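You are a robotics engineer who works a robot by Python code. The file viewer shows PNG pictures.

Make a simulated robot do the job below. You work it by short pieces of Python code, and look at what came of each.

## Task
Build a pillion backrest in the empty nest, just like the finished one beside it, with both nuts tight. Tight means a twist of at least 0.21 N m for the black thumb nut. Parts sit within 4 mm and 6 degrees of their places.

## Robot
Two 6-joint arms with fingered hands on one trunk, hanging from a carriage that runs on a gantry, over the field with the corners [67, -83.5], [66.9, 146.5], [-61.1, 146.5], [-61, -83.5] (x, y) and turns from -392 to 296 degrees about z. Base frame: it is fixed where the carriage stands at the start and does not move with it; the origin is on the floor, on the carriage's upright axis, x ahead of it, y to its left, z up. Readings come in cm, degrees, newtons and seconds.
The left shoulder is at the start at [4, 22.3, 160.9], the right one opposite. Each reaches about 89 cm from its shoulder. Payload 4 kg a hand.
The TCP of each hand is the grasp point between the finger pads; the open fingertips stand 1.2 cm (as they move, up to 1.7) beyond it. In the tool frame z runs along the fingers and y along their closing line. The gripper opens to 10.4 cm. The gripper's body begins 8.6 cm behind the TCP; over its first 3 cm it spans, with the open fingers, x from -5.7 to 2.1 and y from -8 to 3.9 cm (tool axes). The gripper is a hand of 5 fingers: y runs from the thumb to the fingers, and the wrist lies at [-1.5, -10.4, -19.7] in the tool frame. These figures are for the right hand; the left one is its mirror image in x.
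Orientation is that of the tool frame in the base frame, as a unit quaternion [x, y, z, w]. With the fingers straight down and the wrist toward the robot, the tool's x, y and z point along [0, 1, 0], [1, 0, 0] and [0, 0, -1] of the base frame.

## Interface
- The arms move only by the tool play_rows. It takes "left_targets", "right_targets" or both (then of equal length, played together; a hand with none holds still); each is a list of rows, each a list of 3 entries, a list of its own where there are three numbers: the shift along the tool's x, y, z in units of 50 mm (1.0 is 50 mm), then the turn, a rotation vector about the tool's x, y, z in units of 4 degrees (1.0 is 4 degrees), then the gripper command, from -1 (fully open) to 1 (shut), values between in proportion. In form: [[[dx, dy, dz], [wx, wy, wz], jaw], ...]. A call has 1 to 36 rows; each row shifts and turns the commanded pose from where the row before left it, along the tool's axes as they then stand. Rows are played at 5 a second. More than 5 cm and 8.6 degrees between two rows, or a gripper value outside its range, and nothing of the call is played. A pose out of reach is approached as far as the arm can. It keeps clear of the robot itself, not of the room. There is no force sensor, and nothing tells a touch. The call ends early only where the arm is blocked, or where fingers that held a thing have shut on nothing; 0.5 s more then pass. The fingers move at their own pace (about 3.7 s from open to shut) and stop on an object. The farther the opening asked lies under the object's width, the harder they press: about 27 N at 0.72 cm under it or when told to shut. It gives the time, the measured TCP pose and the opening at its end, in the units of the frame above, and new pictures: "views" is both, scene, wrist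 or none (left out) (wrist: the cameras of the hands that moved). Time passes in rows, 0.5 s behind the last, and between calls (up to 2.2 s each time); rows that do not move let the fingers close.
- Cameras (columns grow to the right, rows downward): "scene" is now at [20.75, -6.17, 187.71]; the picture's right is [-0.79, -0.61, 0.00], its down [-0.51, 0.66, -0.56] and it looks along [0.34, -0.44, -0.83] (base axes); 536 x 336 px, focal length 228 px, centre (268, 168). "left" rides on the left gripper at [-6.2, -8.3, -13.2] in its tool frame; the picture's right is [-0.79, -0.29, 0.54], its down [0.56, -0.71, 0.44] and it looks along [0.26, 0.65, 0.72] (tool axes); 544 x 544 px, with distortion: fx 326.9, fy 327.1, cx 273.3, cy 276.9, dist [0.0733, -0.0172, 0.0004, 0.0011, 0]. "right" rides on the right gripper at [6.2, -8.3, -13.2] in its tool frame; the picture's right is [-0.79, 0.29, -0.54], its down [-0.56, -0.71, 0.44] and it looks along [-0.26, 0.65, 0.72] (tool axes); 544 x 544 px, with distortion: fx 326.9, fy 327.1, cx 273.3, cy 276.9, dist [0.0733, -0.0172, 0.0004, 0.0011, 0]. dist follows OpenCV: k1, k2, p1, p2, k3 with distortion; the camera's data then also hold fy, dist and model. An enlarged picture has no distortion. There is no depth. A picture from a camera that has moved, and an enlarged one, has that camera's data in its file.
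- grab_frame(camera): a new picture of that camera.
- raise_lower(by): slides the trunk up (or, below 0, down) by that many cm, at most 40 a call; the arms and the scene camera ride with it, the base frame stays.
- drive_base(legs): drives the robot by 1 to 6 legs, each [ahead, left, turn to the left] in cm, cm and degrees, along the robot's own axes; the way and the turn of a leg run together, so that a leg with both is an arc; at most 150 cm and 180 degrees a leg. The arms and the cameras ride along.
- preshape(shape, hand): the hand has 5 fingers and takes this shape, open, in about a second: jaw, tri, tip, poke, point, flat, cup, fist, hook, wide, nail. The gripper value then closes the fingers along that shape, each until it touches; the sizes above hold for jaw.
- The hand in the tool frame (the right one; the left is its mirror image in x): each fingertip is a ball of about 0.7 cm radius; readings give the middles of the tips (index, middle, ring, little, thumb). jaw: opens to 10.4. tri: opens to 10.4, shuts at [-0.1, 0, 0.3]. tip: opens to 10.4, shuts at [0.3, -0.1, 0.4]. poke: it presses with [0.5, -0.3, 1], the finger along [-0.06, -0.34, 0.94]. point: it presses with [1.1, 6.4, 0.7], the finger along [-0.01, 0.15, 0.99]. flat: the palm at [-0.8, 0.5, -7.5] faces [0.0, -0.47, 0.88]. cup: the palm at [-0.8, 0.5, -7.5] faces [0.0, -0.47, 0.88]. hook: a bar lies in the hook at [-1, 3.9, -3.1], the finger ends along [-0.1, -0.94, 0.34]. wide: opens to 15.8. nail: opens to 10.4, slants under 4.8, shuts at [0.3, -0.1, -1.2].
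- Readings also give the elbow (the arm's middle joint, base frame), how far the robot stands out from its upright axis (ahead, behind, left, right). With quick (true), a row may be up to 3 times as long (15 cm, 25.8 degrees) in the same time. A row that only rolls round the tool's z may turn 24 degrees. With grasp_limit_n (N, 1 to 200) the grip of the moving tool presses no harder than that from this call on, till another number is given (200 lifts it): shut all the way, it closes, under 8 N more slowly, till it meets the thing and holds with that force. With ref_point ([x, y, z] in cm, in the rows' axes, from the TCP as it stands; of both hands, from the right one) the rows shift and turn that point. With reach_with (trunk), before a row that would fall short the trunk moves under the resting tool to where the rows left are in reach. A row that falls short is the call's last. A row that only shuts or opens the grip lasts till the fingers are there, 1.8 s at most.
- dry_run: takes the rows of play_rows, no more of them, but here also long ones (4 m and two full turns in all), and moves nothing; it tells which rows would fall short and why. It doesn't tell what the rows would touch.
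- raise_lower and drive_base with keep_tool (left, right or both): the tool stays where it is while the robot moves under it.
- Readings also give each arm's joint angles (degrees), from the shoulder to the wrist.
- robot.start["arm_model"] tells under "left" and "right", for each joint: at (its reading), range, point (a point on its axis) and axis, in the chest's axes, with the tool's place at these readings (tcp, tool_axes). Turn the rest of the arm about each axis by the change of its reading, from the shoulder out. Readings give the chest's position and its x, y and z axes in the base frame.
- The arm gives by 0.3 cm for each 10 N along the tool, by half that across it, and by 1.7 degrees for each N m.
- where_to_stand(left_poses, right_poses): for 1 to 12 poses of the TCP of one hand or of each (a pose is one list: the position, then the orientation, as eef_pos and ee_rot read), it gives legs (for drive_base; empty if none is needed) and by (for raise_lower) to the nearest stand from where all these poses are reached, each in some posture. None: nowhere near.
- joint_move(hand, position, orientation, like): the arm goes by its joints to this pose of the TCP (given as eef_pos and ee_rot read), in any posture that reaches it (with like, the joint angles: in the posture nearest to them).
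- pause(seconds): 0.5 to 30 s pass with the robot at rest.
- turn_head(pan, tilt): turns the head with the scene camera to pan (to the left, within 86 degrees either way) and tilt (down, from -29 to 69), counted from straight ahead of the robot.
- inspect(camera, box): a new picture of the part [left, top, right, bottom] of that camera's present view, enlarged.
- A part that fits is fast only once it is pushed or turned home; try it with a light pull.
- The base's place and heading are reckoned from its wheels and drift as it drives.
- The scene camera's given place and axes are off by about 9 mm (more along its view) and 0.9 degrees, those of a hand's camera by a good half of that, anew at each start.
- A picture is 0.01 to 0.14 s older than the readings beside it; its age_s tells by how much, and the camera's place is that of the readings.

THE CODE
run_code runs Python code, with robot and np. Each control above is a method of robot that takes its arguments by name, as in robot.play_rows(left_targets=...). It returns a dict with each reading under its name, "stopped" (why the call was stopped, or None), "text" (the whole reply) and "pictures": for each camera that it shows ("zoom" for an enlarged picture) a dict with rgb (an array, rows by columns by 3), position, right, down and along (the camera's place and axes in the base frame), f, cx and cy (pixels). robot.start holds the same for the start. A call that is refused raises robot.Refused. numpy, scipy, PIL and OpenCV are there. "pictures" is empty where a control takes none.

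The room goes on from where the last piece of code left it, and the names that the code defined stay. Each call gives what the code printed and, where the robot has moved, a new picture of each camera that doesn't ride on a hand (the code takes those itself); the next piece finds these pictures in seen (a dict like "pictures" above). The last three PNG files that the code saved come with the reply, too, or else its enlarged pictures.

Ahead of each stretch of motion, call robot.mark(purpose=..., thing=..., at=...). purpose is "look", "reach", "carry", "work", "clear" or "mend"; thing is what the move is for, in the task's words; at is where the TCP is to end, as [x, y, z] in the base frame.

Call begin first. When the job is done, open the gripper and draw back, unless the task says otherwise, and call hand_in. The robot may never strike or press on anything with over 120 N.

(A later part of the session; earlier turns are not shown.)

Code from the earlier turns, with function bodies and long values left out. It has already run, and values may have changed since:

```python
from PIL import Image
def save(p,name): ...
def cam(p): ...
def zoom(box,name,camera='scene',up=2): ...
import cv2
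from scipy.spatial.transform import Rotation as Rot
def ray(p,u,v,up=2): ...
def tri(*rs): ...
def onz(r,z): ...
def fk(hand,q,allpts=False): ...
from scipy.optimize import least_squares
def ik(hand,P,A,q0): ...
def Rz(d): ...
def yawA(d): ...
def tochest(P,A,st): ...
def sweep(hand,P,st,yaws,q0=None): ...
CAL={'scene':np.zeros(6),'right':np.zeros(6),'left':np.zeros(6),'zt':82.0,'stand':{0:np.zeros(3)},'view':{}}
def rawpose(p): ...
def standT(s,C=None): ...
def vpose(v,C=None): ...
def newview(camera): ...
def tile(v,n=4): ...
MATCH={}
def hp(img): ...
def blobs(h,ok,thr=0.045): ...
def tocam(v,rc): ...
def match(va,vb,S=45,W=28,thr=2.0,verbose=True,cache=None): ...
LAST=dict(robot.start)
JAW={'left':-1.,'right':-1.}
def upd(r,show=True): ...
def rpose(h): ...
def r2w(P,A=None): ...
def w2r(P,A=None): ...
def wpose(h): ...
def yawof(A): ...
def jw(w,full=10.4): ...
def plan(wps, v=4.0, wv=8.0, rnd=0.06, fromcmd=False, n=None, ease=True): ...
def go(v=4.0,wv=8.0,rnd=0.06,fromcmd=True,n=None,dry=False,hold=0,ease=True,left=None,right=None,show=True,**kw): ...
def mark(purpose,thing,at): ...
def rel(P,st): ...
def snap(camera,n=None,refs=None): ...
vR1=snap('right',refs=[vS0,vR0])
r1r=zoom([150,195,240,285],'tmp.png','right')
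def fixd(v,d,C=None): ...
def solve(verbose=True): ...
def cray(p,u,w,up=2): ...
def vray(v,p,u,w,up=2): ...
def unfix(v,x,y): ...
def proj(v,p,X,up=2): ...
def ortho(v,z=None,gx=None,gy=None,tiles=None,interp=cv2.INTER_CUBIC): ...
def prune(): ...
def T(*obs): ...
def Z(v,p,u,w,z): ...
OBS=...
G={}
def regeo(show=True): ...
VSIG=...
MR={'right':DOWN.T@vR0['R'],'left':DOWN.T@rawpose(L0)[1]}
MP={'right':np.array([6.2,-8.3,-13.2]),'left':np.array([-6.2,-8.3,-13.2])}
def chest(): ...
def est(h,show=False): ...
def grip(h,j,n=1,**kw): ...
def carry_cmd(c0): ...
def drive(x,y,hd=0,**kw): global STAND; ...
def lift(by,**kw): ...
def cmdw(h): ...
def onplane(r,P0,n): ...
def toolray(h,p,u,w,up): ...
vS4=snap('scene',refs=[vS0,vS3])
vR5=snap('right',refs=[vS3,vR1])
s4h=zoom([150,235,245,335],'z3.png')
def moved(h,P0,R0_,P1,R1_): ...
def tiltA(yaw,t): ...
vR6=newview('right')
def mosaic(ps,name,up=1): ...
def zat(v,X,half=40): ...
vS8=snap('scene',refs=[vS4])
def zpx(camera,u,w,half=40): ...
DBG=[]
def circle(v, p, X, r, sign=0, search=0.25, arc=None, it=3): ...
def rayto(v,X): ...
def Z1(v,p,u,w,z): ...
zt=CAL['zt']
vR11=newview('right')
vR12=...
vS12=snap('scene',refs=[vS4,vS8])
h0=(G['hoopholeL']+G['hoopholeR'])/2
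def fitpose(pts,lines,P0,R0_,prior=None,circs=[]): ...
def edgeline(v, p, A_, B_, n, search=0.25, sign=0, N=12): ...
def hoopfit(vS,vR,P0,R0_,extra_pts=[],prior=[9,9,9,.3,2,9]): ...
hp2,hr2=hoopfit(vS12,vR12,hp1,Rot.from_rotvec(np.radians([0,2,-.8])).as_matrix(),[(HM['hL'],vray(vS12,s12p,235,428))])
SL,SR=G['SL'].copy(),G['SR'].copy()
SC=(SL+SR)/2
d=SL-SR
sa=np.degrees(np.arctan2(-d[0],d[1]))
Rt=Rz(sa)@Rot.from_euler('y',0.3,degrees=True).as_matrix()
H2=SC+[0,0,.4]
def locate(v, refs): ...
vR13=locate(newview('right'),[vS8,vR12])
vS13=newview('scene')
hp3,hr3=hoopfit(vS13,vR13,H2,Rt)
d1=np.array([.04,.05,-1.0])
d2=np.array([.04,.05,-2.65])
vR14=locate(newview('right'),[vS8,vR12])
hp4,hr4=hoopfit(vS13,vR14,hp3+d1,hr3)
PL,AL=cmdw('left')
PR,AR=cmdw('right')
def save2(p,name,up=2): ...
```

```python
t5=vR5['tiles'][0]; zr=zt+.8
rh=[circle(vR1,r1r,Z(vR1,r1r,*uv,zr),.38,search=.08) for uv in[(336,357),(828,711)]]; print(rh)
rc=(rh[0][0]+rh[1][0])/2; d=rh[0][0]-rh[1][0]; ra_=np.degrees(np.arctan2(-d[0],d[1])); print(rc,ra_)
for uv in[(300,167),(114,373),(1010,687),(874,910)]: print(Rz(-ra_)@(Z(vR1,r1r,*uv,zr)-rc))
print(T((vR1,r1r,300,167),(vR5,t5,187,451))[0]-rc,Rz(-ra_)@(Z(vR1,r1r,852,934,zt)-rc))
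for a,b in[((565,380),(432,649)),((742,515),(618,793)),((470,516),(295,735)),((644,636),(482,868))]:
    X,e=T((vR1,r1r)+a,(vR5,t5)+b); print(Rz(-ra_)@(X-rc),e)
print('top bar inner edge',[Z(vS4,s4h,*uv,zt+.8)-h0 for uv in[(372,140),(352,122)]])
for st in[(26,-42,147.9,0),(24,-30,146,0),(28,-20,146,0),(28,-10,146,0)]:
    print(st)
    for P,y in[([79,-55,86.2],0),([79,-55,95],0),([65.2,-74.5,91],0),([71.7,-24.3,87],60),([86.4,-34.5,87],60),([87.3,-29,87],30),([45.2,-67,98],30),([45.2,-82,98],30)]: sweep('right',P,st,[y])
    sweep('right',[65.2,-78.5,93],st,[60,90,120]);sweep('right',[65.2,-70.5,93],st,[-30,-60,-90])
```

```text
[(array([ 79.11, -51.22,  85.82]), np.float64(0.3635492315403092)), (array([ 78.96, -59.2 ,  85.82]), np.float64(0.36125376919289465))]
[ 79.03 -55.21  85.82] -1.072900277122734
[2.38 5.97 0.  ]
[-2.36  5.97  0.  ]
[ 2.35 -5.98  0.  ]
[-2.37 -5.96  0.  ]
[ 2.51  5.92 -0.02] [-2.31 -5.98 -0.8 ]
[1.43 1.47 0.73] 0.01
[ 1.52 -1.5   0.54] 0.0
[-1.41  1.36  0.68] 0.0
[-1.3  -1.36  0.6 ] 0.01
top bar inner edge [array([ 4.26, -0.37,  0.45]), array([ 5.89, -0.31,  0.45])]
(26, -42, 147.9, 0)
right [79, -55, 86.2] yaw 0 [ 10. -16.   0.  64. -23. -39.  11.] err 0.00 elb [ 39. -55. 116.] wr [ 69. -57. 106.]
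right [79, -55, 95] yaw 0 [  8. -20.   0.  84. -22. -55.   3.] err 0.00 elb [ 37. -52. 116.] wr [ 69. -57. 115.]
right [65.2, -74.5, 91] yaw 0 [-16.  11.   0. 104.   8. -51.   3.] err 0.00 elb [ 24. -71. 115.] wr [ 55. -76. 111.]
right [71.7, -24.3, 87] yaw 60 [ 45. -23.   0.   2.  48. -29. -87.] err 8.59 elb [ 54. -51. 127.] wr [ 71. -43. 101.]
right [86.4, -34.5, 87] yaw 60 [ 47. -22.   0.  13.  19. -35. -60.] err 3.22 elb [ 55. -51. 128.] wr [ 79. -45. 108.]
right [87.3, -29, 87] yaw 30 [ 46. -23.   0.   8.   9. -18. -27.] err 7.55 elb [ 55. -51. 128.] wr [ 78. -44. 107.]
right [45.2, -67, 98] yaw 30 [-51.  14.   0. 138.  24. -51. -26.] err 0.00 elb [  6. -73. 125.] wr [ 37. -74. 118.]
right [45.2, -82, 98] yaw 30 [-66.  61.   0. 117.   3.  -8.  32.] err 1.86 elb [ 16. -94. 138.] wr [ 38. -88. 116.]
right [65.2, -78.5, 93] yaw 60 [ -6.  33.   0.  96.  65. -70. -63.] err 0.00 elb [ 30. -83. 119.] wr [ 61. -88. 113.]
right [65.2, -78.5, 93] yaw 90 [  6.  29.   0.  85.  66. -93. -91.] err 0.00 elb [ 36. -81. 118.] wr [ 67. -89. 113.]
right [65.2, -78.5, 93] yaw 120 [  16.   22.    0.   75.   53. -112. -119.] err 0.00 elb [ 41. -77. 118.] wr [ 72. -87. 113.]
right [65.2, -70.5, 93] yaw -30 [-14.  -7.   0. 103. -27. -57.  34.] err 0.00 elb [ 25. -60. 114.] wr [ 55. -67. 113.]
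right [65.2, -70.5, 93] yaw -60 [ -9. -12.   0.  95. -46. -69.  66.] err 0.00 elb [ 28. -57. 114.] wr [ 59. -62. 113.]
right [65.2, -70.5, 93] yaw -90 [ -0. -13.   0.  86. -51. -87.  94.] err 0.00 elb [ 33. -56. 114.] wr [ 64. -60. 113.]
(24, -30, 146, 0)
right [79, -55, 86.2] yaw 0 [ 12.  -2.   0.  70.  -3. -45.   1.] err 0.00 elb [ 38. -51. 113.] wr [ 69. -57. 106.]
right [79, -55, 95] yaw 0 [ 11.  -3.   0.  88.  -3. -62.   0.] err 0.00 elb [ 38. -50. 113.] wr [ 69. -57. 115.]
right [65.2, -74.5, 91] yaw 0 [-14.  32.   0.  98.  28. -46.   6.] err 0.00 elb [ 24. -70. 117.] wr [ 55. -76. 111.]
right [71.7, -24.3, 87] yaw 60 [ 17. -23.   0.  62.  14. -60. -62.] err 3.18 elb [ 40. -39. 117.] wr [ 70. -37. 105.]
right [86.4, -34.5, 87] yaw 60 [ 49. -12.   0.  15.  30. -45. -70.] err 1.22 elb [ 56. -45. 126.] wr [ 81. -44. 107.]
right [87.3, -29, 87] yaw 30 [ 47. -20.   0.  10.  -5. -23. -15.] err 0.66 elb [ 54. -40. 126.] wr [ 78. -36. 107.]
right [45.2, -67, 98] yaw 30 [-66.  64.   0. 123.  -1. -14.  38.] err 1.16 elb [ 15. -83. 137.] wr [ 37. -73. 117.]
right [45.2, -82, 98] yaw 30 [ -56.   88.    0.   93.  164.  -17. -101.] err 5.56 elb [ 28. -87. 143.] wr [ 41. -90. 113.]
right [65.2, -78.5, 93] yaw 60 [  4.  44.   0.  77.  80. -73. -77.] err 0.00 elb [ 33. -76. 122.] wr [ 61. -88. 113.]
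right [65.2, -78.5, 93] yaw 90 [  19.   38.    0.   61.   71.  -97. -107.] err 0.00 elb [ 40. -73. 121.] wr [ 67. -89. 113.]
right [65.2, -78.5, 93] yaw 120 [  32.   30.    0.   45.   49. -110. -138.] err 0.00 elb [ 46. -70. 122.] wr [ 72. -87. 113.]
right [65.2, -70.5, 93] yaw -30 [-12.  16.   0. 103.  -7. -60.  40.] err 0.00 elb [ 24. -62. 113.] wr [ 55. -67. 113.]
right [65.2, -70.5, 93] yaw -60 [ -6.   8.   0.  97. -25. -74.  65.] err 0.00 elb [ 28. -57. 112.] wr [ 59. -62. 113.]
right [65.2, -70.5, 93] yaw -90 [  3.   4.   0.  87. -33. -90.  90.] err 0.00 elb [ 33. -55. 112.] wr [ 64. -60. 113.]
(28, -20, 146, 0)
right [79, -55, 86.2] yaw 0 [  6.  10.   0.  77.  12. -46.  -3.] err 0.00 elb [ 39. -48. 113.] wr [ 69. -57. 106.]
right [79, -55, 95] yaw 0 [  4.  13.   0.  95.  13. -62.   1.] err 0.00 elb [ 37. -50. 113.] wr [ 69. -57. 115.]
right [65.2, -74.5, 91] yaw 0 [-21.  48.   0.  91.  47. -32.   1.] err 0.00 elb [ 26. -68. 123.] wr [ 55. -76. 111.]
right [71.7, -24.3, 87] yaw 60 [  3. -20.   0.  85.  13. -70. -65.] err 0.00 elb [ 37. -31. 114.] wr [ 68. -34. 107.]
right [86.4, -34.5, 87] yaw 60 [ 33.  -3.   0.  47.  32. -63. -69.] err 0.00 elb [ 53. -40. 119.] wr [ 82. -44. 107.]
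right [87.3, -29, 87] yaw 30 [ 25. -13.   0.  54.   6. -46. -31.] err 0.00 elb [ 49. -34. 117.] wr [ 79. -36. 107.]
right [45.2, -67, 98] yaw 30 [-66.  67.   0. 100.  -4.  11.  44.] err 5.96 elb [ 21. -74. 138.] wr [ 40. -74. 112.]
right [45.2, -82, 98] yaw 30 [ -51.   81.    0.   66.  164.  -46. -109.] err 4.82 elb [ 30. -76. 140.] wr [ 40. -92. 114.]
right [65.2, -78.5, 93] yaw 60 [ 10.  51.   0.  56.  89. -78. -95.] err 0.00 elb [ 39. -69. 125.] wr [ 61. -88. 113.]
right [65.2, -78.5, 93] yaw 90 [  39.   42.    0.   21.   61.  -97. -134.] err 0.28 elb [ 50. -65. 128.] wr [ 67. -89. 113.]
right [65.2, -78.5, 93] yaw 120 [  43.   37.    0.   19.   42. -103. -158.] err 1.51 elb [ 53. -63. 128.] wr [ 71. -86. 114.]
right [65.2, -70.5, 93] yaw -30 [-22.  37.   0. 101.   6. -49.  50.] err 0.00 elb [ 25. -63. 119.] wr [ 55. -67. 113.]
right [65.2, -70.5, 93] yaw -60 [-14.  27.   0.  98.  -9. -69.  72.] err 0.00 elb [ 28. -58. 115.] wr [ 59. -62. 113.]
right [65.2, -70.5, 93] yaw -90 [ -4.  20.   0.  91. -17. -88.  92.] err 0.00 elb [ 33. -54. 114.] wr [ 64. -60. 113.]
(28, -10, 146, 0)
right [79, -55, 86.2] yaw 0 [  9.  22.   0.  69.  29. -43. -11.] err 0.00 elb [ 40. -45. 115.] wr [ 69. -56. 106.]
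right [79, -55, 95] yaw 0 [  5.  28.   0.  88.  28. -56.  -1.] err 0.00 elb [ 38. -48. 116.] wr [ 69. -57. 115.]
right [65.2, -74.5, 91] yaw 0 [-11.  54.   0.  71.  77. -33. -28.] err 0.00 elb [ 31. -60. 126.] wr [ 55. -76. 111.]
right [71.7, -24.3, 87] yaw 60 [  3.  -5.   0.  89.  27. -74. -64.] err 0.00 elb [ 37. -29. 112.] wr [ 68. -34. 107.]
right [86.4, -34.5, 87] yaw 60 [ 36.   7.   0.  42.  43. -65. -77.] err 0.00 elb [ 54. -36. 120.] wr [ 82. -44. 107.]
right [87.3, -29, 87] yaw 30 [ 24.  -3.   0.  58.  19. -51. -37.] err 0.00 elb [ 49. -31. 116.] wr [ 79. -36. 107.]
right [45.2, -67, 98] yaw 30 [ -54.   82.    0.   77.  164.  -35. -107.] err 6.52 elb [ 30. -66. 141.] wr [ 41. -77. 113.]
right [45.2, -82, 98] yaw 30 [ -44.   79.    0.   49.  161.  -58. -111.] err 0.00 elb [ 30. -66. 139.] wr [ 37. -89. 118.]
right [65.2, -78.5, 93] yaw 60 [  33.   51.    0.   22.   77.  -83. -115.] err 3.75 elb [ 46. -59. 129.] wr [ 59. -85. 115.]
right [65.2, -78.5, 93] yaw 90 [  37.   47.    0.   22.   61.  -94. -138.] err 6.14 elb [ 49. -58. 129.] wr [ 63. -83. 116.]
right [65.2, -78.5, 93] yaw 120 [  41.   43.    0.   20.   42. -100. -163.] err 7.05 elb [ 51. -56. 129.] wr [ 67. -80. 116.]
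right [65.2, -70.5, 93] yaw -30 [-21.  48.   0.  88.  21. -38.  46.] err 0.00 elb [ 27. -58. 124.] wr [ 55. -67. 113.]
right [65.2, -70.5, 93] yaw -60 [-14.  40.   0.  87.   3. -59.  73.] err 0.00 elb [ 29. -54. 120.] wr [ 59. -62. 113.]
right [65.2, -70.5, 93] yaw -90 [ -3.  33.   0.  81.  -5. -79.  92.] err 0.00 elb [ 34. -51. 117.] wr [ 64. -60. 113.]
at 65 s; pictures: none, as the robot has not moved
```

```python
def pix(h,P,A,X):
    D=(np.atleast_2d(X)-(np.array(P)+A@MP[h]))@(A@MR[h]); return (D[:,:2]/D[:,2:]*327+[273,277]).round(0).tolist()
st=(21,-40,142,0)
for P,y,t in[([62,-27,98],-55,20),([62,-27,98],-45,25),([62,-28,98],-50,30),([60,-28,97],-50,35)]:
    A=tiltA(y,t); p,a=tochest(P,A,st); q,e=ik('left',p,a,LAST['left_joint angles']); pts=fk('left',q,True)[2]+st[:3]
    print(P,y,t,q.round(0),round(e,2),'cam',P+A@MP['left'],'elbow',pts[3],'wrist',pts[5],pix('left',P,A,[[79,-55,86],[65,-74.5,92],[45,-67,97],[45,-82,97],[71,-52,86],[85,-62,86]]))
sweep('right',[79,-55.2,86.2],st,[0]);sweep('right',[79,-55.2,94],st,[0]);sweep('right',[65.2,-74.5,92],st,[0])
```

```text
[62, -27, 98] -55 20 [ -9.   2.   0. 123.  46. -76. -50.] 0.0 cam [ 49.86 -20.47 107.57] elbow [ 22.35 -16.54 107.57] wrist [ 53.73 -12.57 112.96] [[313.0, 232.0], [408.0, 88.0], [606.0, -66.0], [581.0, -89.0], [355.0, 231.0], [299.0, 214.0]]
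[62, -27, 98] -45 25 [-15.  -0.   0. 125.  43. -65. -48.] 0.0 cam [ 48.35 -22.12 106.46] elbow [ 18.94 -17.99 107.99] wrist [ 50.47 -13.35 111.46] [[359.0, 228.0], [483.0, 74.0], [769.0, -127.0], [743.0, -156.0], [401.0, 231.0], [348.0, 208.0]]
[62, -28, 98] -50 30 [-15.   4.   0. 123.  54. -62. -53.] 0.0 cam [ 48.39 -21.42 105.28] elbow [ 19.06 -15.59 108.03] wrist [ 50.99 -12.55 109.85] [[351.0, 259.0], [460.0, 117.0], [688.0, -54.0], [664.0, -71.0], [392.0, 260.0], [340.0, 241.0]]
[60, -28, 97] -50 35 [-20.   7.   0. 122.  64. -54. -60.] 0.0 cam [ 46.01 -20.98 103.05] elbow [ 16.27 -13.37 108.85] wrist [ 48.38 -11.81 107.16] [[348.0, 273.0], [455.0, 138.0], [652.0, -20.0], [640.0, -35.0], [385.0, 273.0], [340.0, 257.0]]
right [79, -55.2, 86.2] yaw 0 [ 17. -14.   0.  68. -18. -49.   7.] err 0.00 elb [ 38. -54. 111.] wr [ 69. -57. 106.]
right [79, -55.2, 94] yaw 0 [ 17. -17.   0.  82. -18. -63.   2.] err 0.00 elb [ 37. -52. 111.] wr [ 69. -57. 114.]
right [65.2, -74.5, 92] yaw 0 [ -8.  16.   0. 109.  13. -63.   6.] err 0.00 elb [ 23. -72. 109.] wr [ 55. -76. 112.]
at 65 s; pictures: none, as the robot has not moved
```

```python
def trygo(**k):
    kk={a:k[a] for a in k if a in('v','wv','rnd','n')}
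    pl=plan({h:k[h] for h in('left','right') if k.get(h)},kk.get('v',4.),kk.get('wv',8.),kk.get('rnd',.06),True,kk.get('n'))
    txt=robot.dry_run(**{h+'_targets':pl[h][0] for h in pl})['text']
    if 'every row' not in txt: print(txt); raise RuntimeError('not in reach')
    r=go(**k)
    if r.get('stopped'): raise RuntimeError(r['stopped'])
    return r
c0=chest()[0]; off=np.array([20,-36,143])-c0
PL,AL=cmdw('left');PR,AR=cmdw('right')
AP=yawA(ra_)@Rot.from_euler('x',-1.2,degrees=True).as_matrix()
trygo(right=[(PR+[.3,-.5,4.5],AR,.3),(np.r_[rc[:2],94.5]-off,AP,-.25)],left=[(PL+[.3,.5,4.5],AL,.3),(np.array([62,-23,98])-off,tiltA(-58,22),.3)],v=[2,4],rnd=.04,show=False)
mark('reach','red plate',np.r_[rc[:2],zt+1])
r=upd(robot.preshape(shape='tri',hand='right'),False); print(r['right_fingertips']); JAW['right']=-1
drive(20,-36); lift(143-chest()[0][2])
vR16=newview('right');vL16=newview('left'); mosaic([vL16['full'],vR16['full']],'r.png')
```

```text
[[1.17, 5.81, 0.34], [-0.96, 5.9, 0.39], [-2.66, -0.7, -5.01], [-4.26, -1.05, -5.59], [0.0, -5.88, 0.24]]
t 72.4 stopped None
  left world [ 61.82 -22.83 102.8 ] yaw -58.0 z [ 11.34 -18.28] w 3.7 q [-7.2, 4.3, 0.0, 118.0, 52.3, -74.7, -53.6]
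  right world [ 78.89 -54.92  99.4 ] yaw -0.6 z [ 1.62 -0.33] w 9.84 q [17.1, -11.0, 0.0, 82.2, -12.7, -60.9, 2.7]
  base [19.73, -35.83, 0.1] chest [19.8, -35.76, 147.83]
t 73.6 stopped None
  left world [ 61.81 -22.72  98.07] yaw -58.0 z [ 11.34 -18.28] w 3.7 q [-7.2, 4.3, 0.0, 118.1, 52.3, -74.7, -53.5]
  right world [ 78.94 -54.89  94.43] yaw -0.6 z [ 1.62 -0.33] w 9.84 q [17.1, -11.0, 0.0, 82.2, -12.7, -61.0, 2.7]
  base [19.74, -35.79, 0.1] chest [19.99, -35.89, 142.84]
at 74 s; pictures: scene, r.png
```

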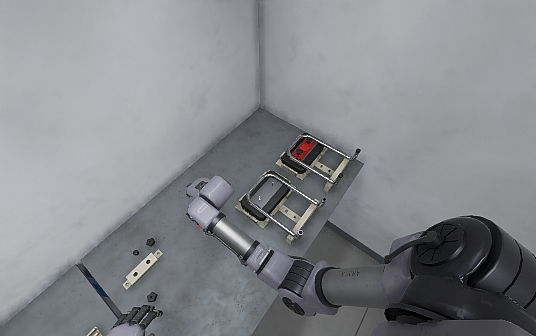

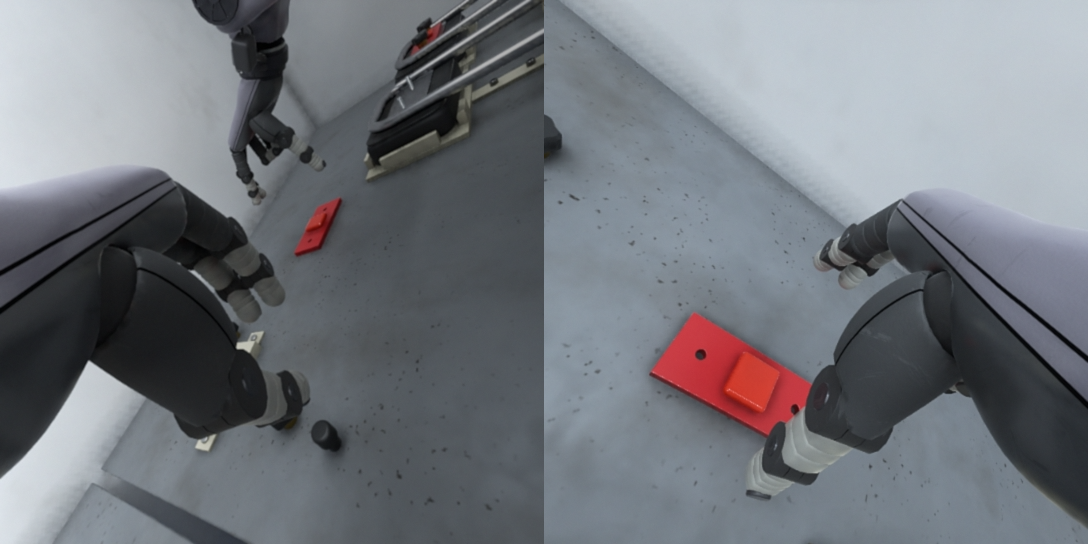

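```python
tile(vR16,3);tile(vL16,4); vS16=snap('scene',refs=[vS4,vS12])
for v in(vR16,vL16):
    for ref in (vS16,vS4): match(ref,v)
solve(0);prune();solve(1); regeo(False); zt=CAL['zt']
DBG.clear()
X=rh[0][0]; a=zat(vR16,X,35); print(X,circle(vR16,a,X,.363,search=.15))
s16=zat(vS16,SC,25); save2(s16,'z1.png'); l16=zat(vL16,SC,40); save2(l16,'z2.png'); l16f=zpx('left',285,170,55); save2(l16f,'z3.png')
def campose(v):
    # TCP pose from a located hand camera
    h=v['cam']; P,Rm=vpose(v); c=CAL[h]; A=Rm@(MR[h]@Rot.from_rotvec(np.radians(c[3:])).as_matrix()).T; return P-A@(MP[h]+MR[h]@c[:3]),A
print(campose(vR16)[0],cmdw('right')[0],est('right')[0])
```

```text
match 12 38 882 855 mean shift cm [ 0.02 -0.01]
match 31 38 481 474 mean shift cm [ 0.02 -0.  ]
match 38 36 259 258 mean shift cm [0.04 0.08]
match 12 36 295 294 mean shift cm [0.06 0.07]
match 38 37 448 428 mean shift cm [ 0.06 -0.05]
match 12 37 468 447 mean shift cm [ 0.09 -0.07]
cost 568.0
scene [ 0.64  1.42 -0.37  0.27  0.4  -0.1 ] +- [0.04 0.06 0.07 0.02 0.02 0.02]
right [ 0.51 -0.26 -0.75 -0.1  -0.38 -0.05] +- [0.04 0.04 0.05 0.03 0.04 0.03]
left [ 0.08  0.27  0.08 -0.35 -0.    0.05] +- [0.05 0.05 0.06 0.04 0.04 0.04]
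zt 85.03 +- 0.05
stand 4 [-0.    0.01  0.  ] +- [0.02 0.02 0.01]
stand 5 [ 0.01  0.01 -0.  ] +- [0.02 0.02 0.01]
view 36 right [-0.   -0.09 -0.07 -0.04 -0.02  0.05]
view 37 left [-0.04  0.05 -0.05  0.05 -0.01  0.05]
view 38 scene [-0. -0.  0.  0.  0.  0.]
[ 79.11 -51.22  85.82] (array([ 79.15, -51.22,  85.82]), np.float64(0.38291594566672327))
[ 78.89 -54.94  94.49] [ 78.95 -54.9   94.5 ] [ 78.89 -54.94  94.45]
at 74 s; pictures: z1.png, z2.png, z3.png
```

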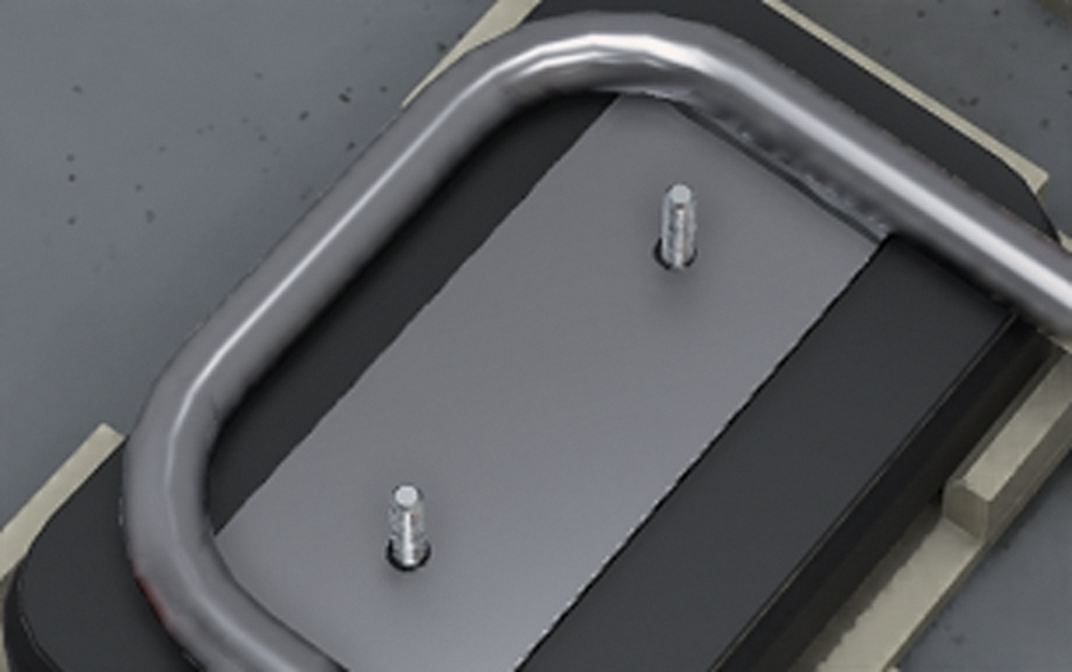

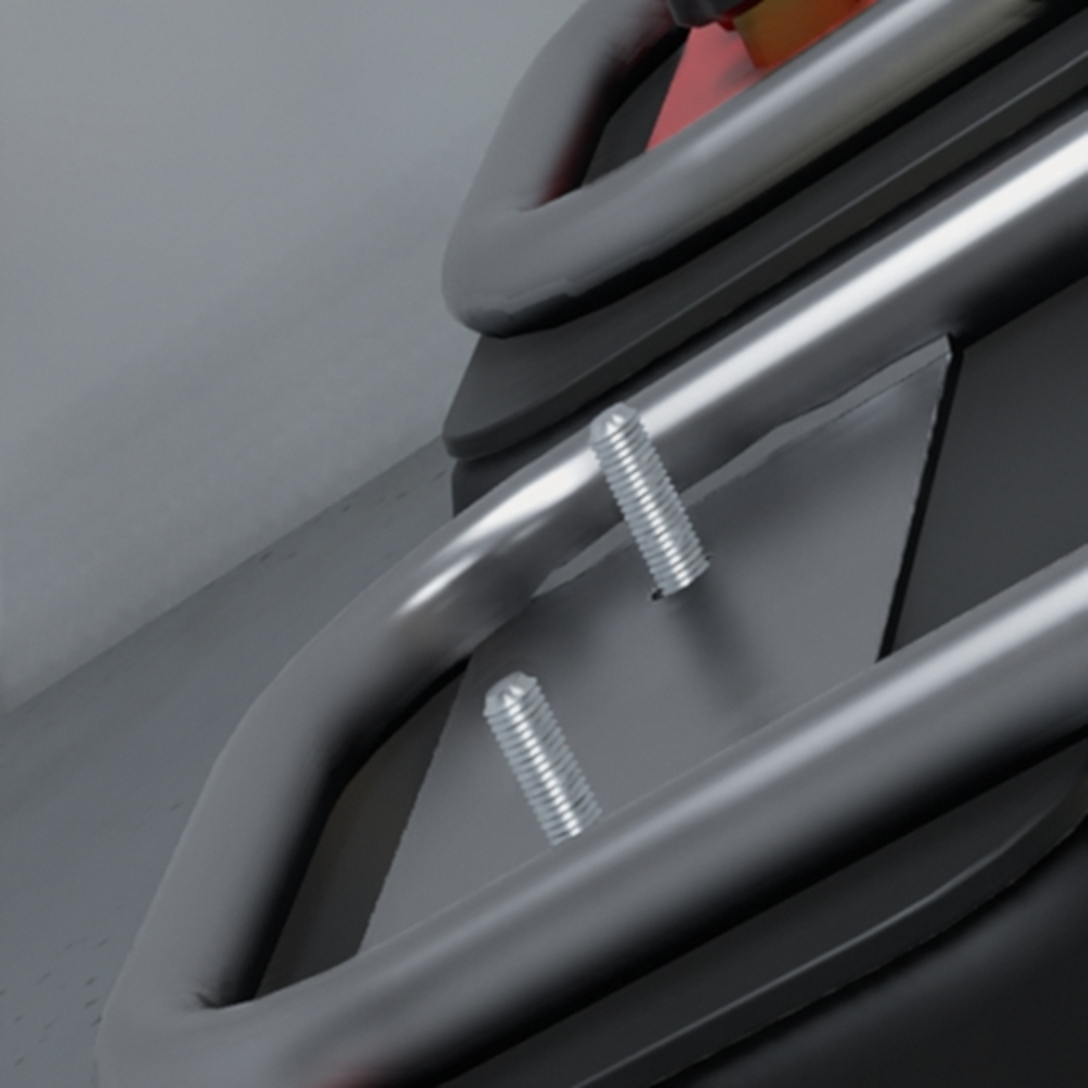

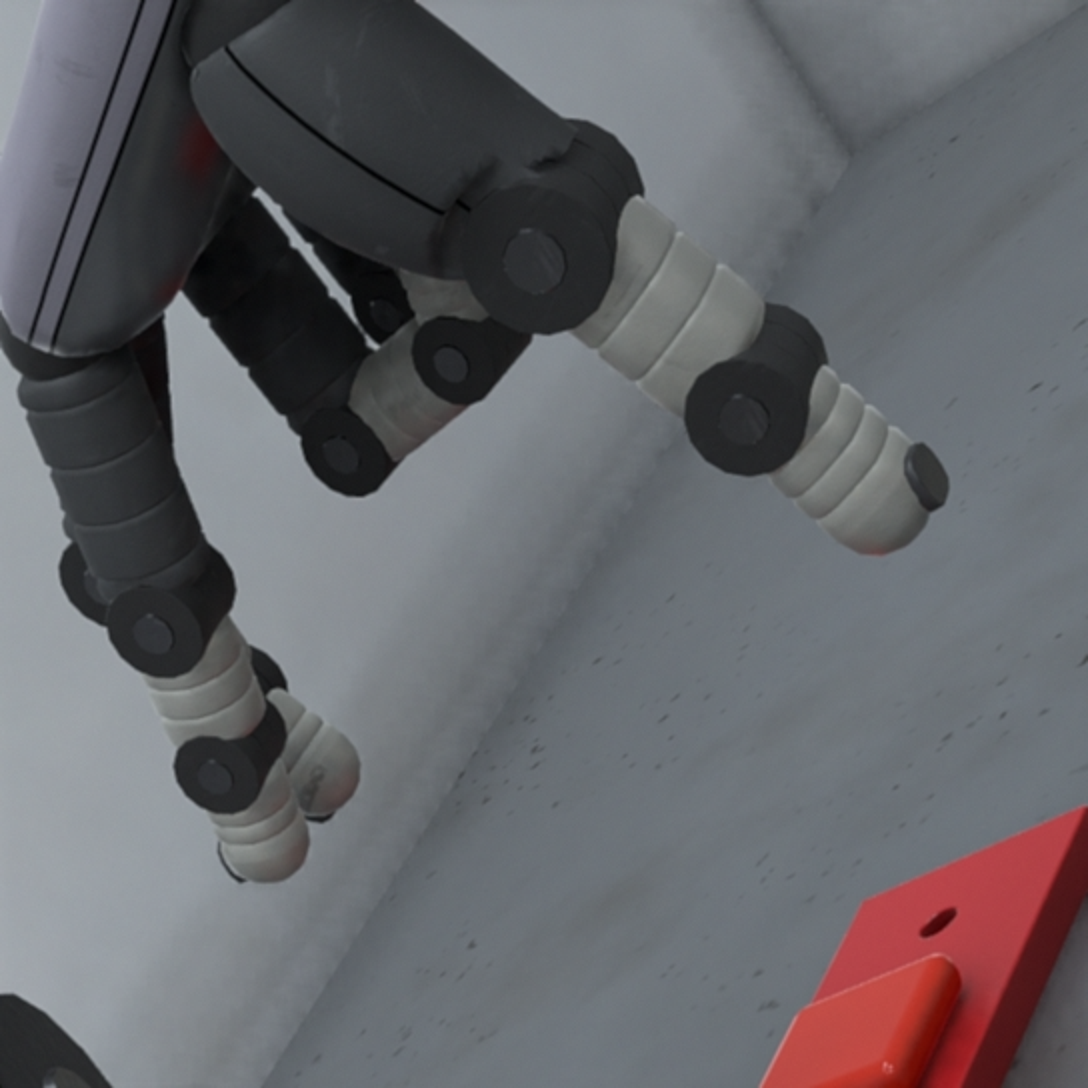

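```python
OBS['SL']=[(vS16,s16,406,495),(vL16,l16,508,684)]; OBS['SR']=[(vS16,s16,680.5,193),(vL16,l16,610,412)]
print(T(*OBS['SL']),T(*OBS['SR'])); regeo(False)
rc=np.array([79.06,-55.21,zt]); AP=tiltA(ra_-.3,0.3); Pg=rc+[.06,.04,0.93]
mark('reach','red plate',Pg)
trygo(right=[(Pg+[0,0,3],AP,jw(5.9)),(Pg,AP,jw(5.9))],v=[1.5,.9])
vR17=newview('right'); X=rc+Rz(ra_)@[0,4,.8]; Xc,r_=circle(vR17,zat(vR17,X,35),X,.37,search=.2); print(X,Xc,r_,LAST['right_fingertips'])
if np.linalg.norm(Xc-X)<.25 and abs(r_-.37)<.04:
    grip('right',1.0,grasp_limit_n=10)
est('right',True)
l17=zat(vL16,rc+[0,0,1],40); save2(l17,'z1.png'); vR18=newview('right'); save(vR18['full'],'r.png')
```

```text
(array([ 65.27, -70.55,  92.2 ]), np.float64(0.02)) (array([ 65.18, -78.56,  92.22]), np.float64(0.02))
t 76.1 stopped None
  left world [ 61.84 -22.74  98.04] yaw -58.0 z [ 11.34 -18.28] w 3.7 q [-7.2, 4.3, 0.0, 118.0, 52.3, -74.7, -53.6]
  right world [ 79.37 -55.3   86.11] yaw -1.1 z [ 0.56 -0.25] w 5.95 q [18.8, -8.7, 0.0, 64.4, -12.8, -46.1, 7.1]
  base [19.74, -35.79, 0.1] chest [20.0, -35.91, 142.85]
   right meas-cmd [ 0.25 -0.13  0.15] [-0.24 -0.26  0.24]
[ 79.13 -51.21  85.83] [ 79.18 -51.24  85.83] 0.3825678371962497 [[0.92, 3.75, 0.34], [-1.04, 3.68, 0.34], [-2.61, -0.67, -5.48], [-4.13, -1.0, -6.08], [0.03, -3.91, 0.26]]
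t 78.0 None right w 4.11 [[0.79, 2.35, 0.42], [-1.07, 2.39, 0.41], [-2.58, -0.77, -6.08], [-4.15, -1.0, -6.52], [-0.01, -3.53, 0.3]]
    [ 79.32 -55.32  86.12] -1.14 [ 0.56 -0.25]
    [ 79.26 -55.3   86.2 ] -1.11 [ 0.66 -0.24]
    [ 79.21 -55.2   86.2 ] -1.00 [ 0.49 -0.18]
    [ 79.11 -55.18  85.96] -1.37 [ 0.3  -0.01]
at 78 s; pictures: scene, z1.png, r.png
```

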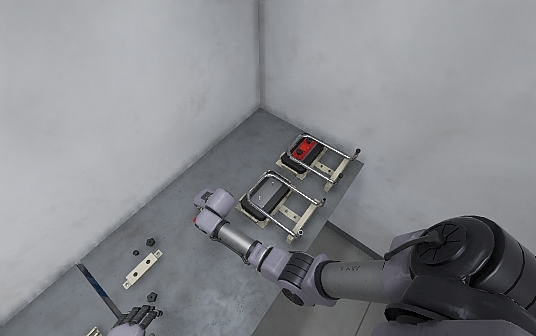

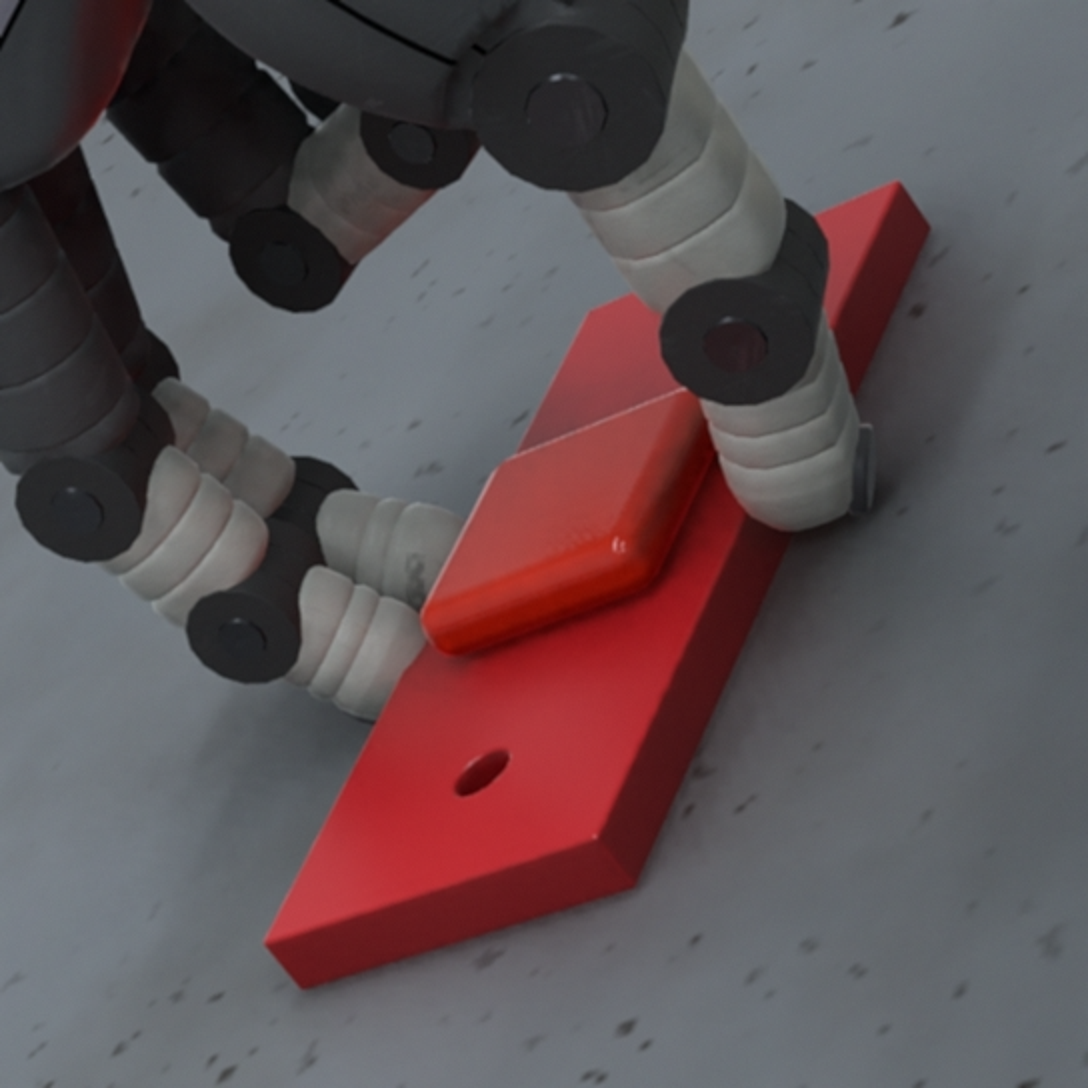

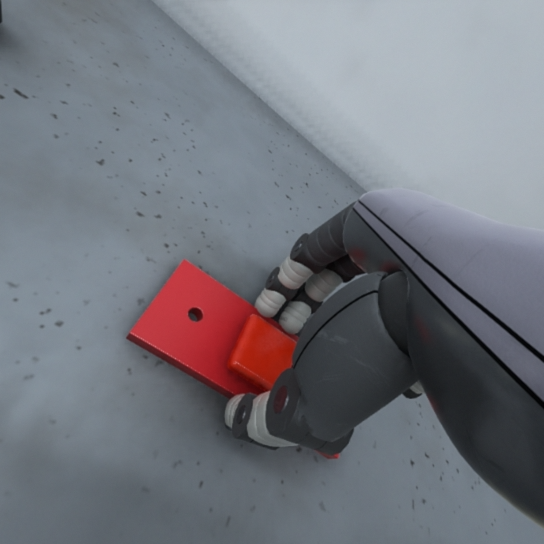

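```python
mark('carry','red plate',[65.7,-74.5,91.3])
P,A=cmdw('right')
trygo(right=[(P+[0,0,2.2],A,1)],v=.6); print(LAST['right_fingertips'])
l18=zat(vL16,rc+[0,0,2.5],40); save2(l18,'z1.png'); vR19=newview('right'); mosaic([vR18['full'],vR19['full']],'r.png')
```

```text
t 80.6 stopped None
  left world [ 61.78 -22.74  98.03] yaw -58.0 z [ 11.34 -18.28] w 3.7 q [-7.2, 4.3, 0.0, 118.0, 52.3, -74.7, -53.6]
  right world [ 79.05 -55.38  88.07] yaw -1.1 z [ 0.65 -0.33] w 4.06 q [17.8, -9.1, 0.0, 69.6, -12.5, -50.1, 5.9]
  base [19.74, -35.79, 0.1] chest [19.97, -35.9, 142.83]
   right meas-cmd [-0.07 -0.21 -0.09] [-0.33 -0.34  0.24]
[[0.79, 2.35, 0.42], [-1.07, 2.39, 0.41], [-2.64, -0.51, -6.45], [-4.31, -0.71, -7.03], [-0.01, -3.53, 0.3]]
at 81 s; pictures: scene, z1.png, r.png
```

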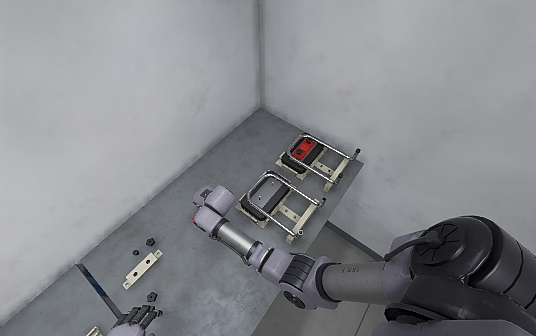

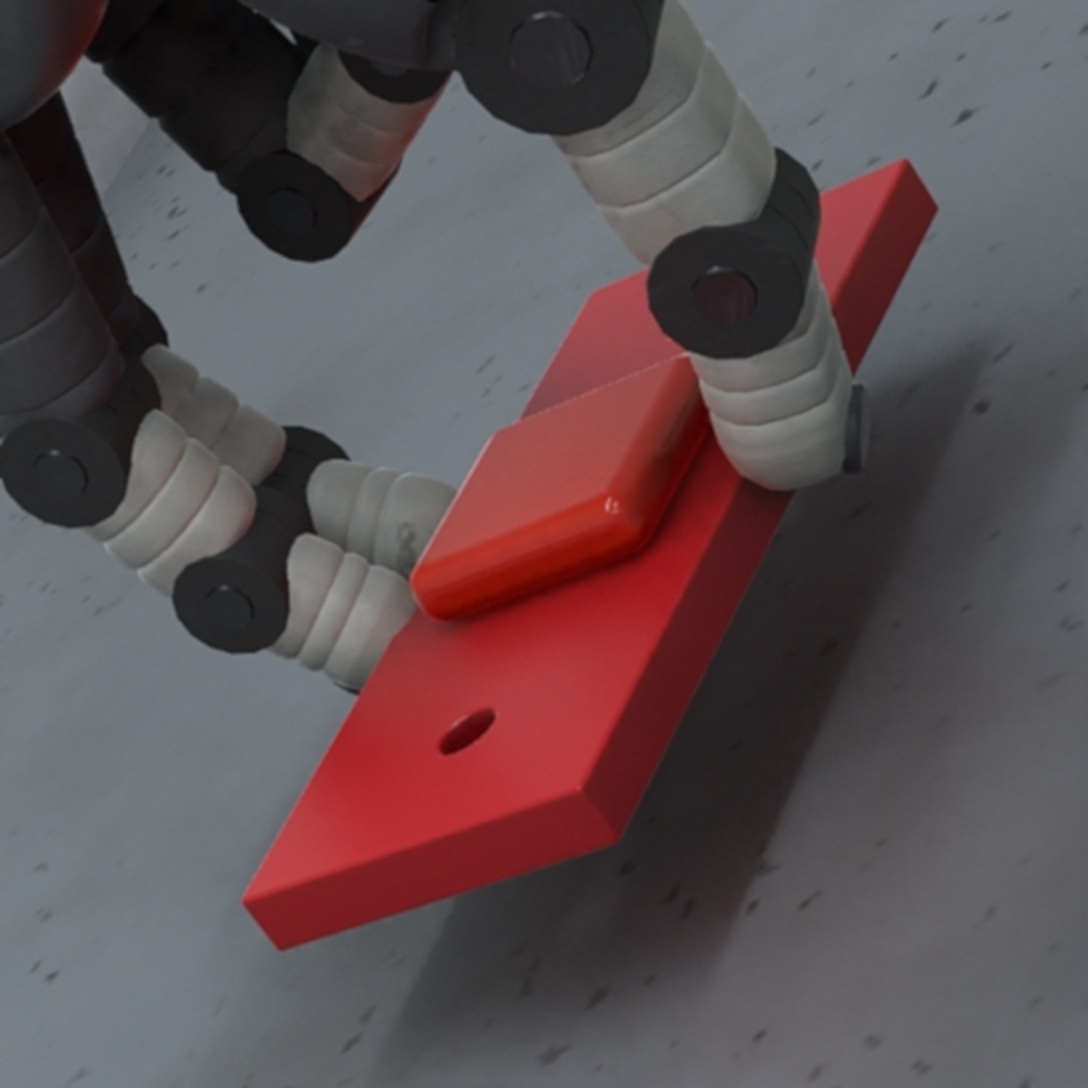

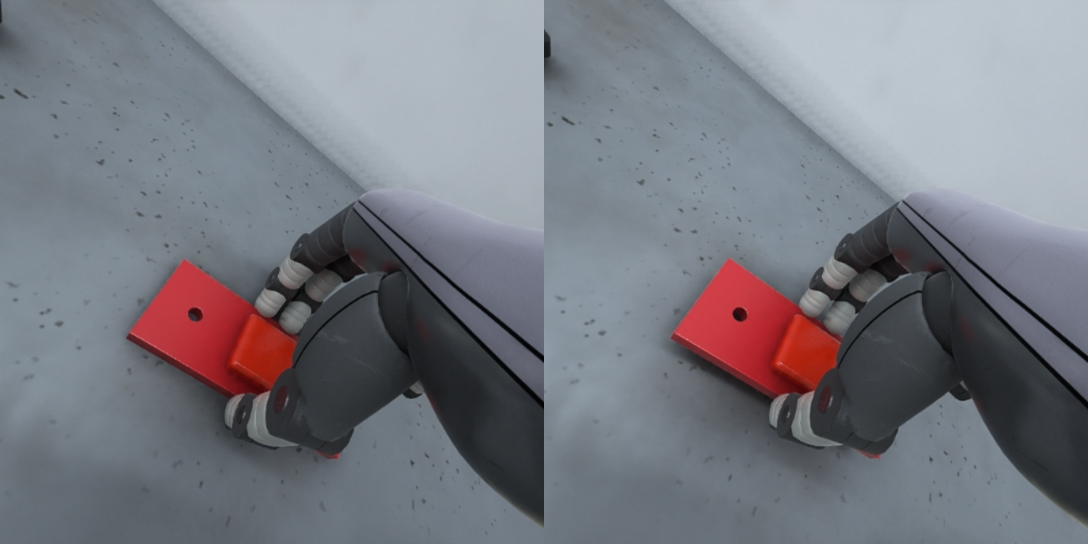

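```python
locate(vR19,[vS16,vR16])
def redfit(vR,vL,P0,R0_,search=.2,name='z2.png'):
    zr_=zat(vR,P0+R0_@[0,3.5,.8],75); zl_=zat(vL,P0+R0_@[0,0,.8],42)
    for it in range(2):
        W=lambda m:P0+R0_@np.array(m,float); a,b=2.38,5.98; lines=[]; s=search if it==0 else .1
        def L(v,z,m0,m1,n):
            u=np.array(m1,float)-m0
            lines.extend([(m0,u/np.linalg.norm(u),q) for q in edgeline(v,z,W(m0),W(m1),R0_@np.array(n,float),s)])
        L(vR,zr_,[a,5.7,.8],[a,2,.8],[1,0,0]); L(vR,zr_,[2.1,b,.8],[-2.1,b,.8],[0,1,0]); L(vR,zr_,[-a,5.7,.8],[-a,1.5,.8],[1,0,0])
        L(vL,zl_,[2.1,b,0],[-2.1,b,0],[0,0,1]); L(vL,zl_,[-a,5.7,0],[-a,1.5,0],[-.6,0,-.8]); L(vL,zl_,[-a,-4.3,0],[-a,-5.8,0],[-.6,0,-.8]); L(vL,zl_,[a,5.7,.8],[a,2,.8],[.6,0,.8]); L(vL,zl_,[a,-4.3,.8],[a,-5.8,.8],[.6,0,.8])
        C_,r=circle(vR,zr_,W([0,4,.8]),.38,search=s)
        P0,R0_=fitpose([([0,4,.8],rayto(vR,C_))],lines,P0,R0_,[9,9,9,2,2,9])
    ims=[]
    for v,z in((vR,zr_),(vL,zl_)):
        im=np.asarray(z['rgb'],np.uint8).copy()
        for u,w in proj(v,z,np.array([P0+R0_@[i*a,j*b,k] for i in(1,-1) for j in(1,-1) for k in(0,.8)]+[P0+R0_@[0,4,.8]]),1): cv2.circle(im,(int(u),int(w)),2,(0,255,0),-1)
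        for u,w in proj(v,z,np.array([G['SL'],G['SR']]),1): cv2.circle(im,(int(u),int(w)),2,(0,0,255),-1)
        ims.append({'rgb':im})
    mosaic(ims,name); return P0,R0_
pts=[([2.38,5.98,.8],vray(vL16,l18,243,903)),([-2.38,5.98,.8],vray(vL16,l18,582,787)),([-2.38,-5.98,.8],vray(vL16,l18,905,158)),([2.38,-5.98,.8],vray(vL16,l18,591,294)),([2.38,5.98,.8],vray(vR19,vR19['full'],185,259.5,1)),([-2.38,5.98,.8],vray(vR19,vR19['full'],127.5,334,1))]
rp,rr=fitpose(pts,[],rc+[-.5,0,2],np.eye(3)); rp,rr=redfit(vR19,vL16,rp,rr,name='z1.png')
SL,SR=G['SL'].copy(),G['SR'].copy(); SC=(SL+SR)/2; d=SL-SR; sa=np.degrees(np.arctan2(-d[0],d[1]))
P1,A1=moved('right',rp,rr,SC+[0,0,.6],Rz(sa)); P,A=cmdw('right'); print(P1,A1[:,2]*57.3)
trygo(right=[(np.r_[P[:2]*.75+P1[:2]*.25,P1[2]+1.2],A1,1),(P1+[.3,.4,1.2],A1,1),(P1,A1,1)],v=[2.5,3,.8],rnd=.05)
vR20=locate(newview('right'),[vS16,vR6]); rp2,rr2=redfit(vR20,vL16,SC+[0,0,.6],Rz(sa),.3); print(SC,sa)
```

```text
located right 367 [-0.    0.1  -0.04  0.02  0.01 -0.04]
fit ss 0.155 pos [ 78.42 -55.22  86.9 ] rot [ 1.13 -1.04 -1.25] sd [0.01 0.01 0.01 0.11 0.25 0.1 ]
fit ss 0.062 pos [ 78.35 -55.23  87.  ] rot [ 0.95 -0.4  -1.94] sd [0.03 0.01 0.02 0.19 0.21 0.28]
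fit ss 0.061 pos [ 78.35 -55.23  87.  ] rot [ 0.96 -0.35 -1.92] sd [0.03 0.01 0.02 0.19 0.21 0.28]
[ 66.   -74.45  93.97] [ -0.05  -0.96 -57.29]
t 83.7 stopped None
  left world [ 61.8  -22.72  98.03] yaw -58.0 z [ 11.34 -18.28] w 3.7 q [-7.2, 4.3, 0.0, 118.0, 52.3, -74.7, -53.6]
  right world [ 65.9  -74.6   93.95] yaw -0.2 z [ 0.48 -1.3 ] w 4.06 q [-6.0, 23.3, 0.0, 105.7, 17.7, -61.4, 7.3]
  base [19.74, -35.79, 0.1] chest [19.98, -35.89, 142.84]
   right meas-cmd [-0.1  -0.15 -0.02] [-0.33 -0.53 -0.02]
located right 330 [ 0.03 -0.02  0.    0.04 -0.05 -0.14]
fit ss 0.318 pos [ 65.23 -74.53  92.85] rot [ 0.11 -1.89 -1.88] sd [0.03 0.01 0.02 0.24 0.23 0.29]
fit ss 0.151 pos [ 65.27 -74.52  92.84] rot [ 0.25 -0.97 -1.36] sd [0.03 0.01 0.02 0.23 0.23 0.28]
[ 65.23 -74.55  92.21] -0.689897932570625
at 84 s; pictures: scene, z1.png, z2.png
```

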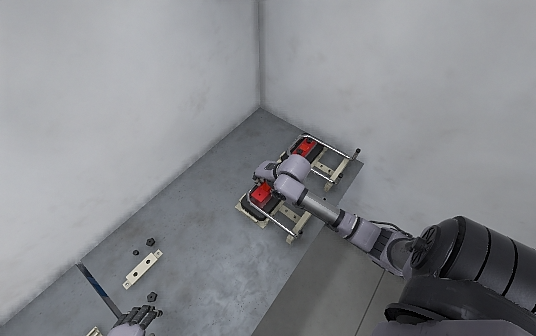

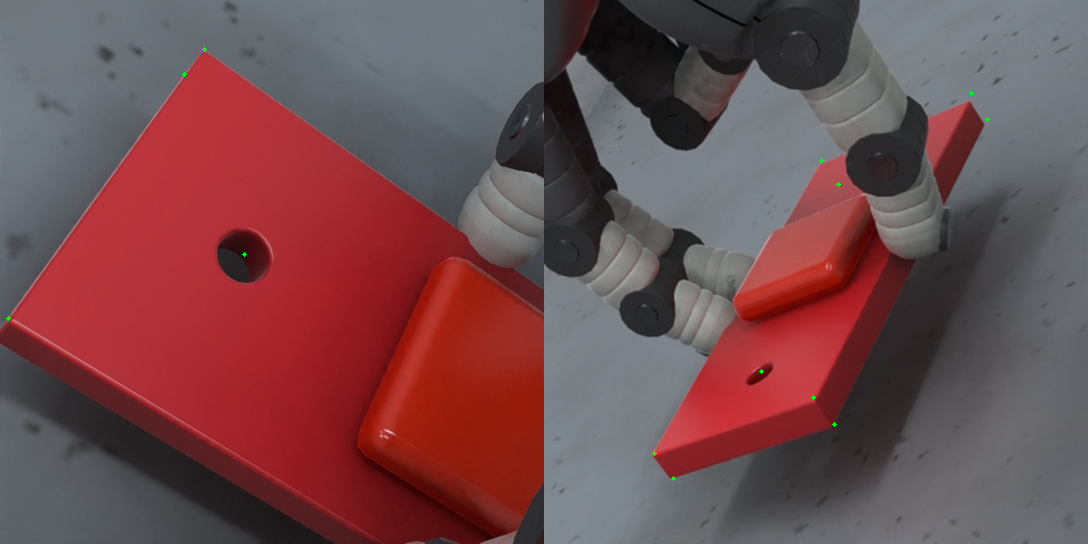

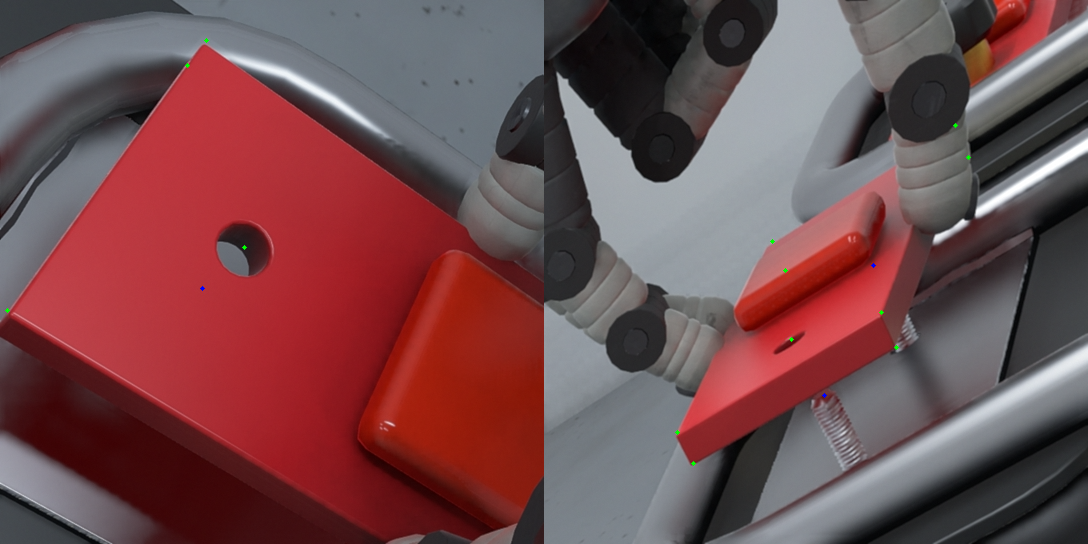

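```python
vL20=locate(newview('left'),[vS16,vL16]); vS20=locate(newview('scene'),[vS16])
def redimg(p):
    a=np.asarray(p['rgb'],np.float32); g=np.clip(a[...,0]-(a[...,1]+a[...,2])/2,0,None); q=dict(p); q['rgb']=np.repeat(g[...,None],3,2); return q
zr_=zat(vR20,rp2+rr2@[0,3,.8],85); zl_=zat(vL20,rp2+rr2@[0,0,.8],42); zs_=zat(vS20,rp2+[0,1.5,.8],22); zr2=zat(vR20,rp2+rr2@[-2.38,-5.98,.4],30)
def redfit2(P0,R0_,spec,name='z1.png'):
    for s in(.2,.1,.07):
        W=lambda m:P0+R0_@np.array(m,float); lines=[]
        for v,z,m0,m1,n in spec:
            u=np.array(m1,float)-m0
            lines.extend([(m0,u/np.linalg.norm(u),q) for q in edgeline(v,redimg(z),W(m0),W(m1),R0_@np.array(n,float),s,sign=-1)])
        C_,r=circle(vR20,zr_,W([0,4,.8]),.38,search=s)
        P0,R0_=fitpose([([0,4,.8],rayto(vR20,C_))],lines,P0,R0_,[9,9,9,9,9,9])
    ims=[]
    for v,z in((vR20,zr_),(vL20,zl_),(vS20,zs_),(vR20,zr2)):
        im=np.asarray(z['rgb'],np.uint8).copy()
        for u,w in proj(v,z,np.array([P0+R0_@[i*a,j*b,k] for i in(1,-1) for j in(1,-1) for k in(0,.8)]+[P0+R0_@[0,4,.8]]),1): cv2.circle(im,(int(u),int(w)),1,(0,255,0),-1)
        for u,w in proj(v,z,np.array([G['SL'],G['SR']]),1): cv2.circle(im,(int(u),int(w)),2,(0,0,255),-1)
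        ims.append({'rgb':im})
    mosaic(ims[:2],'z1.png'); mosaic(ims[2:],'z2.png'); return P0,R0_
a,b=2.385,5.985
spec=[(vR20,zr_,[a,5.7,.79],[a,2,.79],[1,0,0]),(vR20,zr_,[2.1,b,.79],[-2.1,b,.79],[0,1,0]),(vR20,zr_,[-a,5.7,0.01],[-a,1.2,0.01],[-1,0,0]),(vR20,zr2,[-a,-5.5,0.01],[-a,-5.9,0.01],[-1,0,0]),
(vL20,zl_,[2.1,b,0.01],[-2.1,b,0.01],[0,0,-1]),(vL20,zl_,[-a,5.7,0.01],[-a,1.5,0.01],[-.6,0,-.8]),(vL20,zl_,[a,5.7,.79],[a,1,.79],[.6,0,.8]),
(vS20,zs_,[a,5.7,.79],[a,1.5,.79],[1,0,0]),(vS20,zs_,[2.1,b,0.01],[-2.1,b,0.01],[0,1,0]),(vS20,zs_,[-a,5.7,0.01],[-a,1.5,0.01],[-1,0,0])]
rp3,rr3=redfit2(rp2,rr2,spec); print(SC,sa)
```

```text
located left 690 [-0.02  0.06 -0.05  0.06 -0.02  0.04]
located scene 1298 [ 0.    0.    0.    0.   -0.   -0.01]
fit ss 0.197 pos [ 65.38 -74.54  92.73] rot [ 0.54 -0.36 -0.82] sd [0.02 0.01 0.03 0.31 0.26 0.15]
fit ss 0.157 pos [ 65.37 -74.54  92.74] rot [ 0.56 -0.44 -0.74] sd [0.02 0.01 0.03 0.33 0.26 0.15]
fit ss 0.116 pos [ 65.36 -74.54  92.75] rot [ 0.47 -0.46 -0.73] sd [0.02 0.01 0.03 0.34 0.26 0.15]
[ 65.23 -74.55  92.21] -0.689897932570625
at 84 s; pictures: z1.png, z2.png
```

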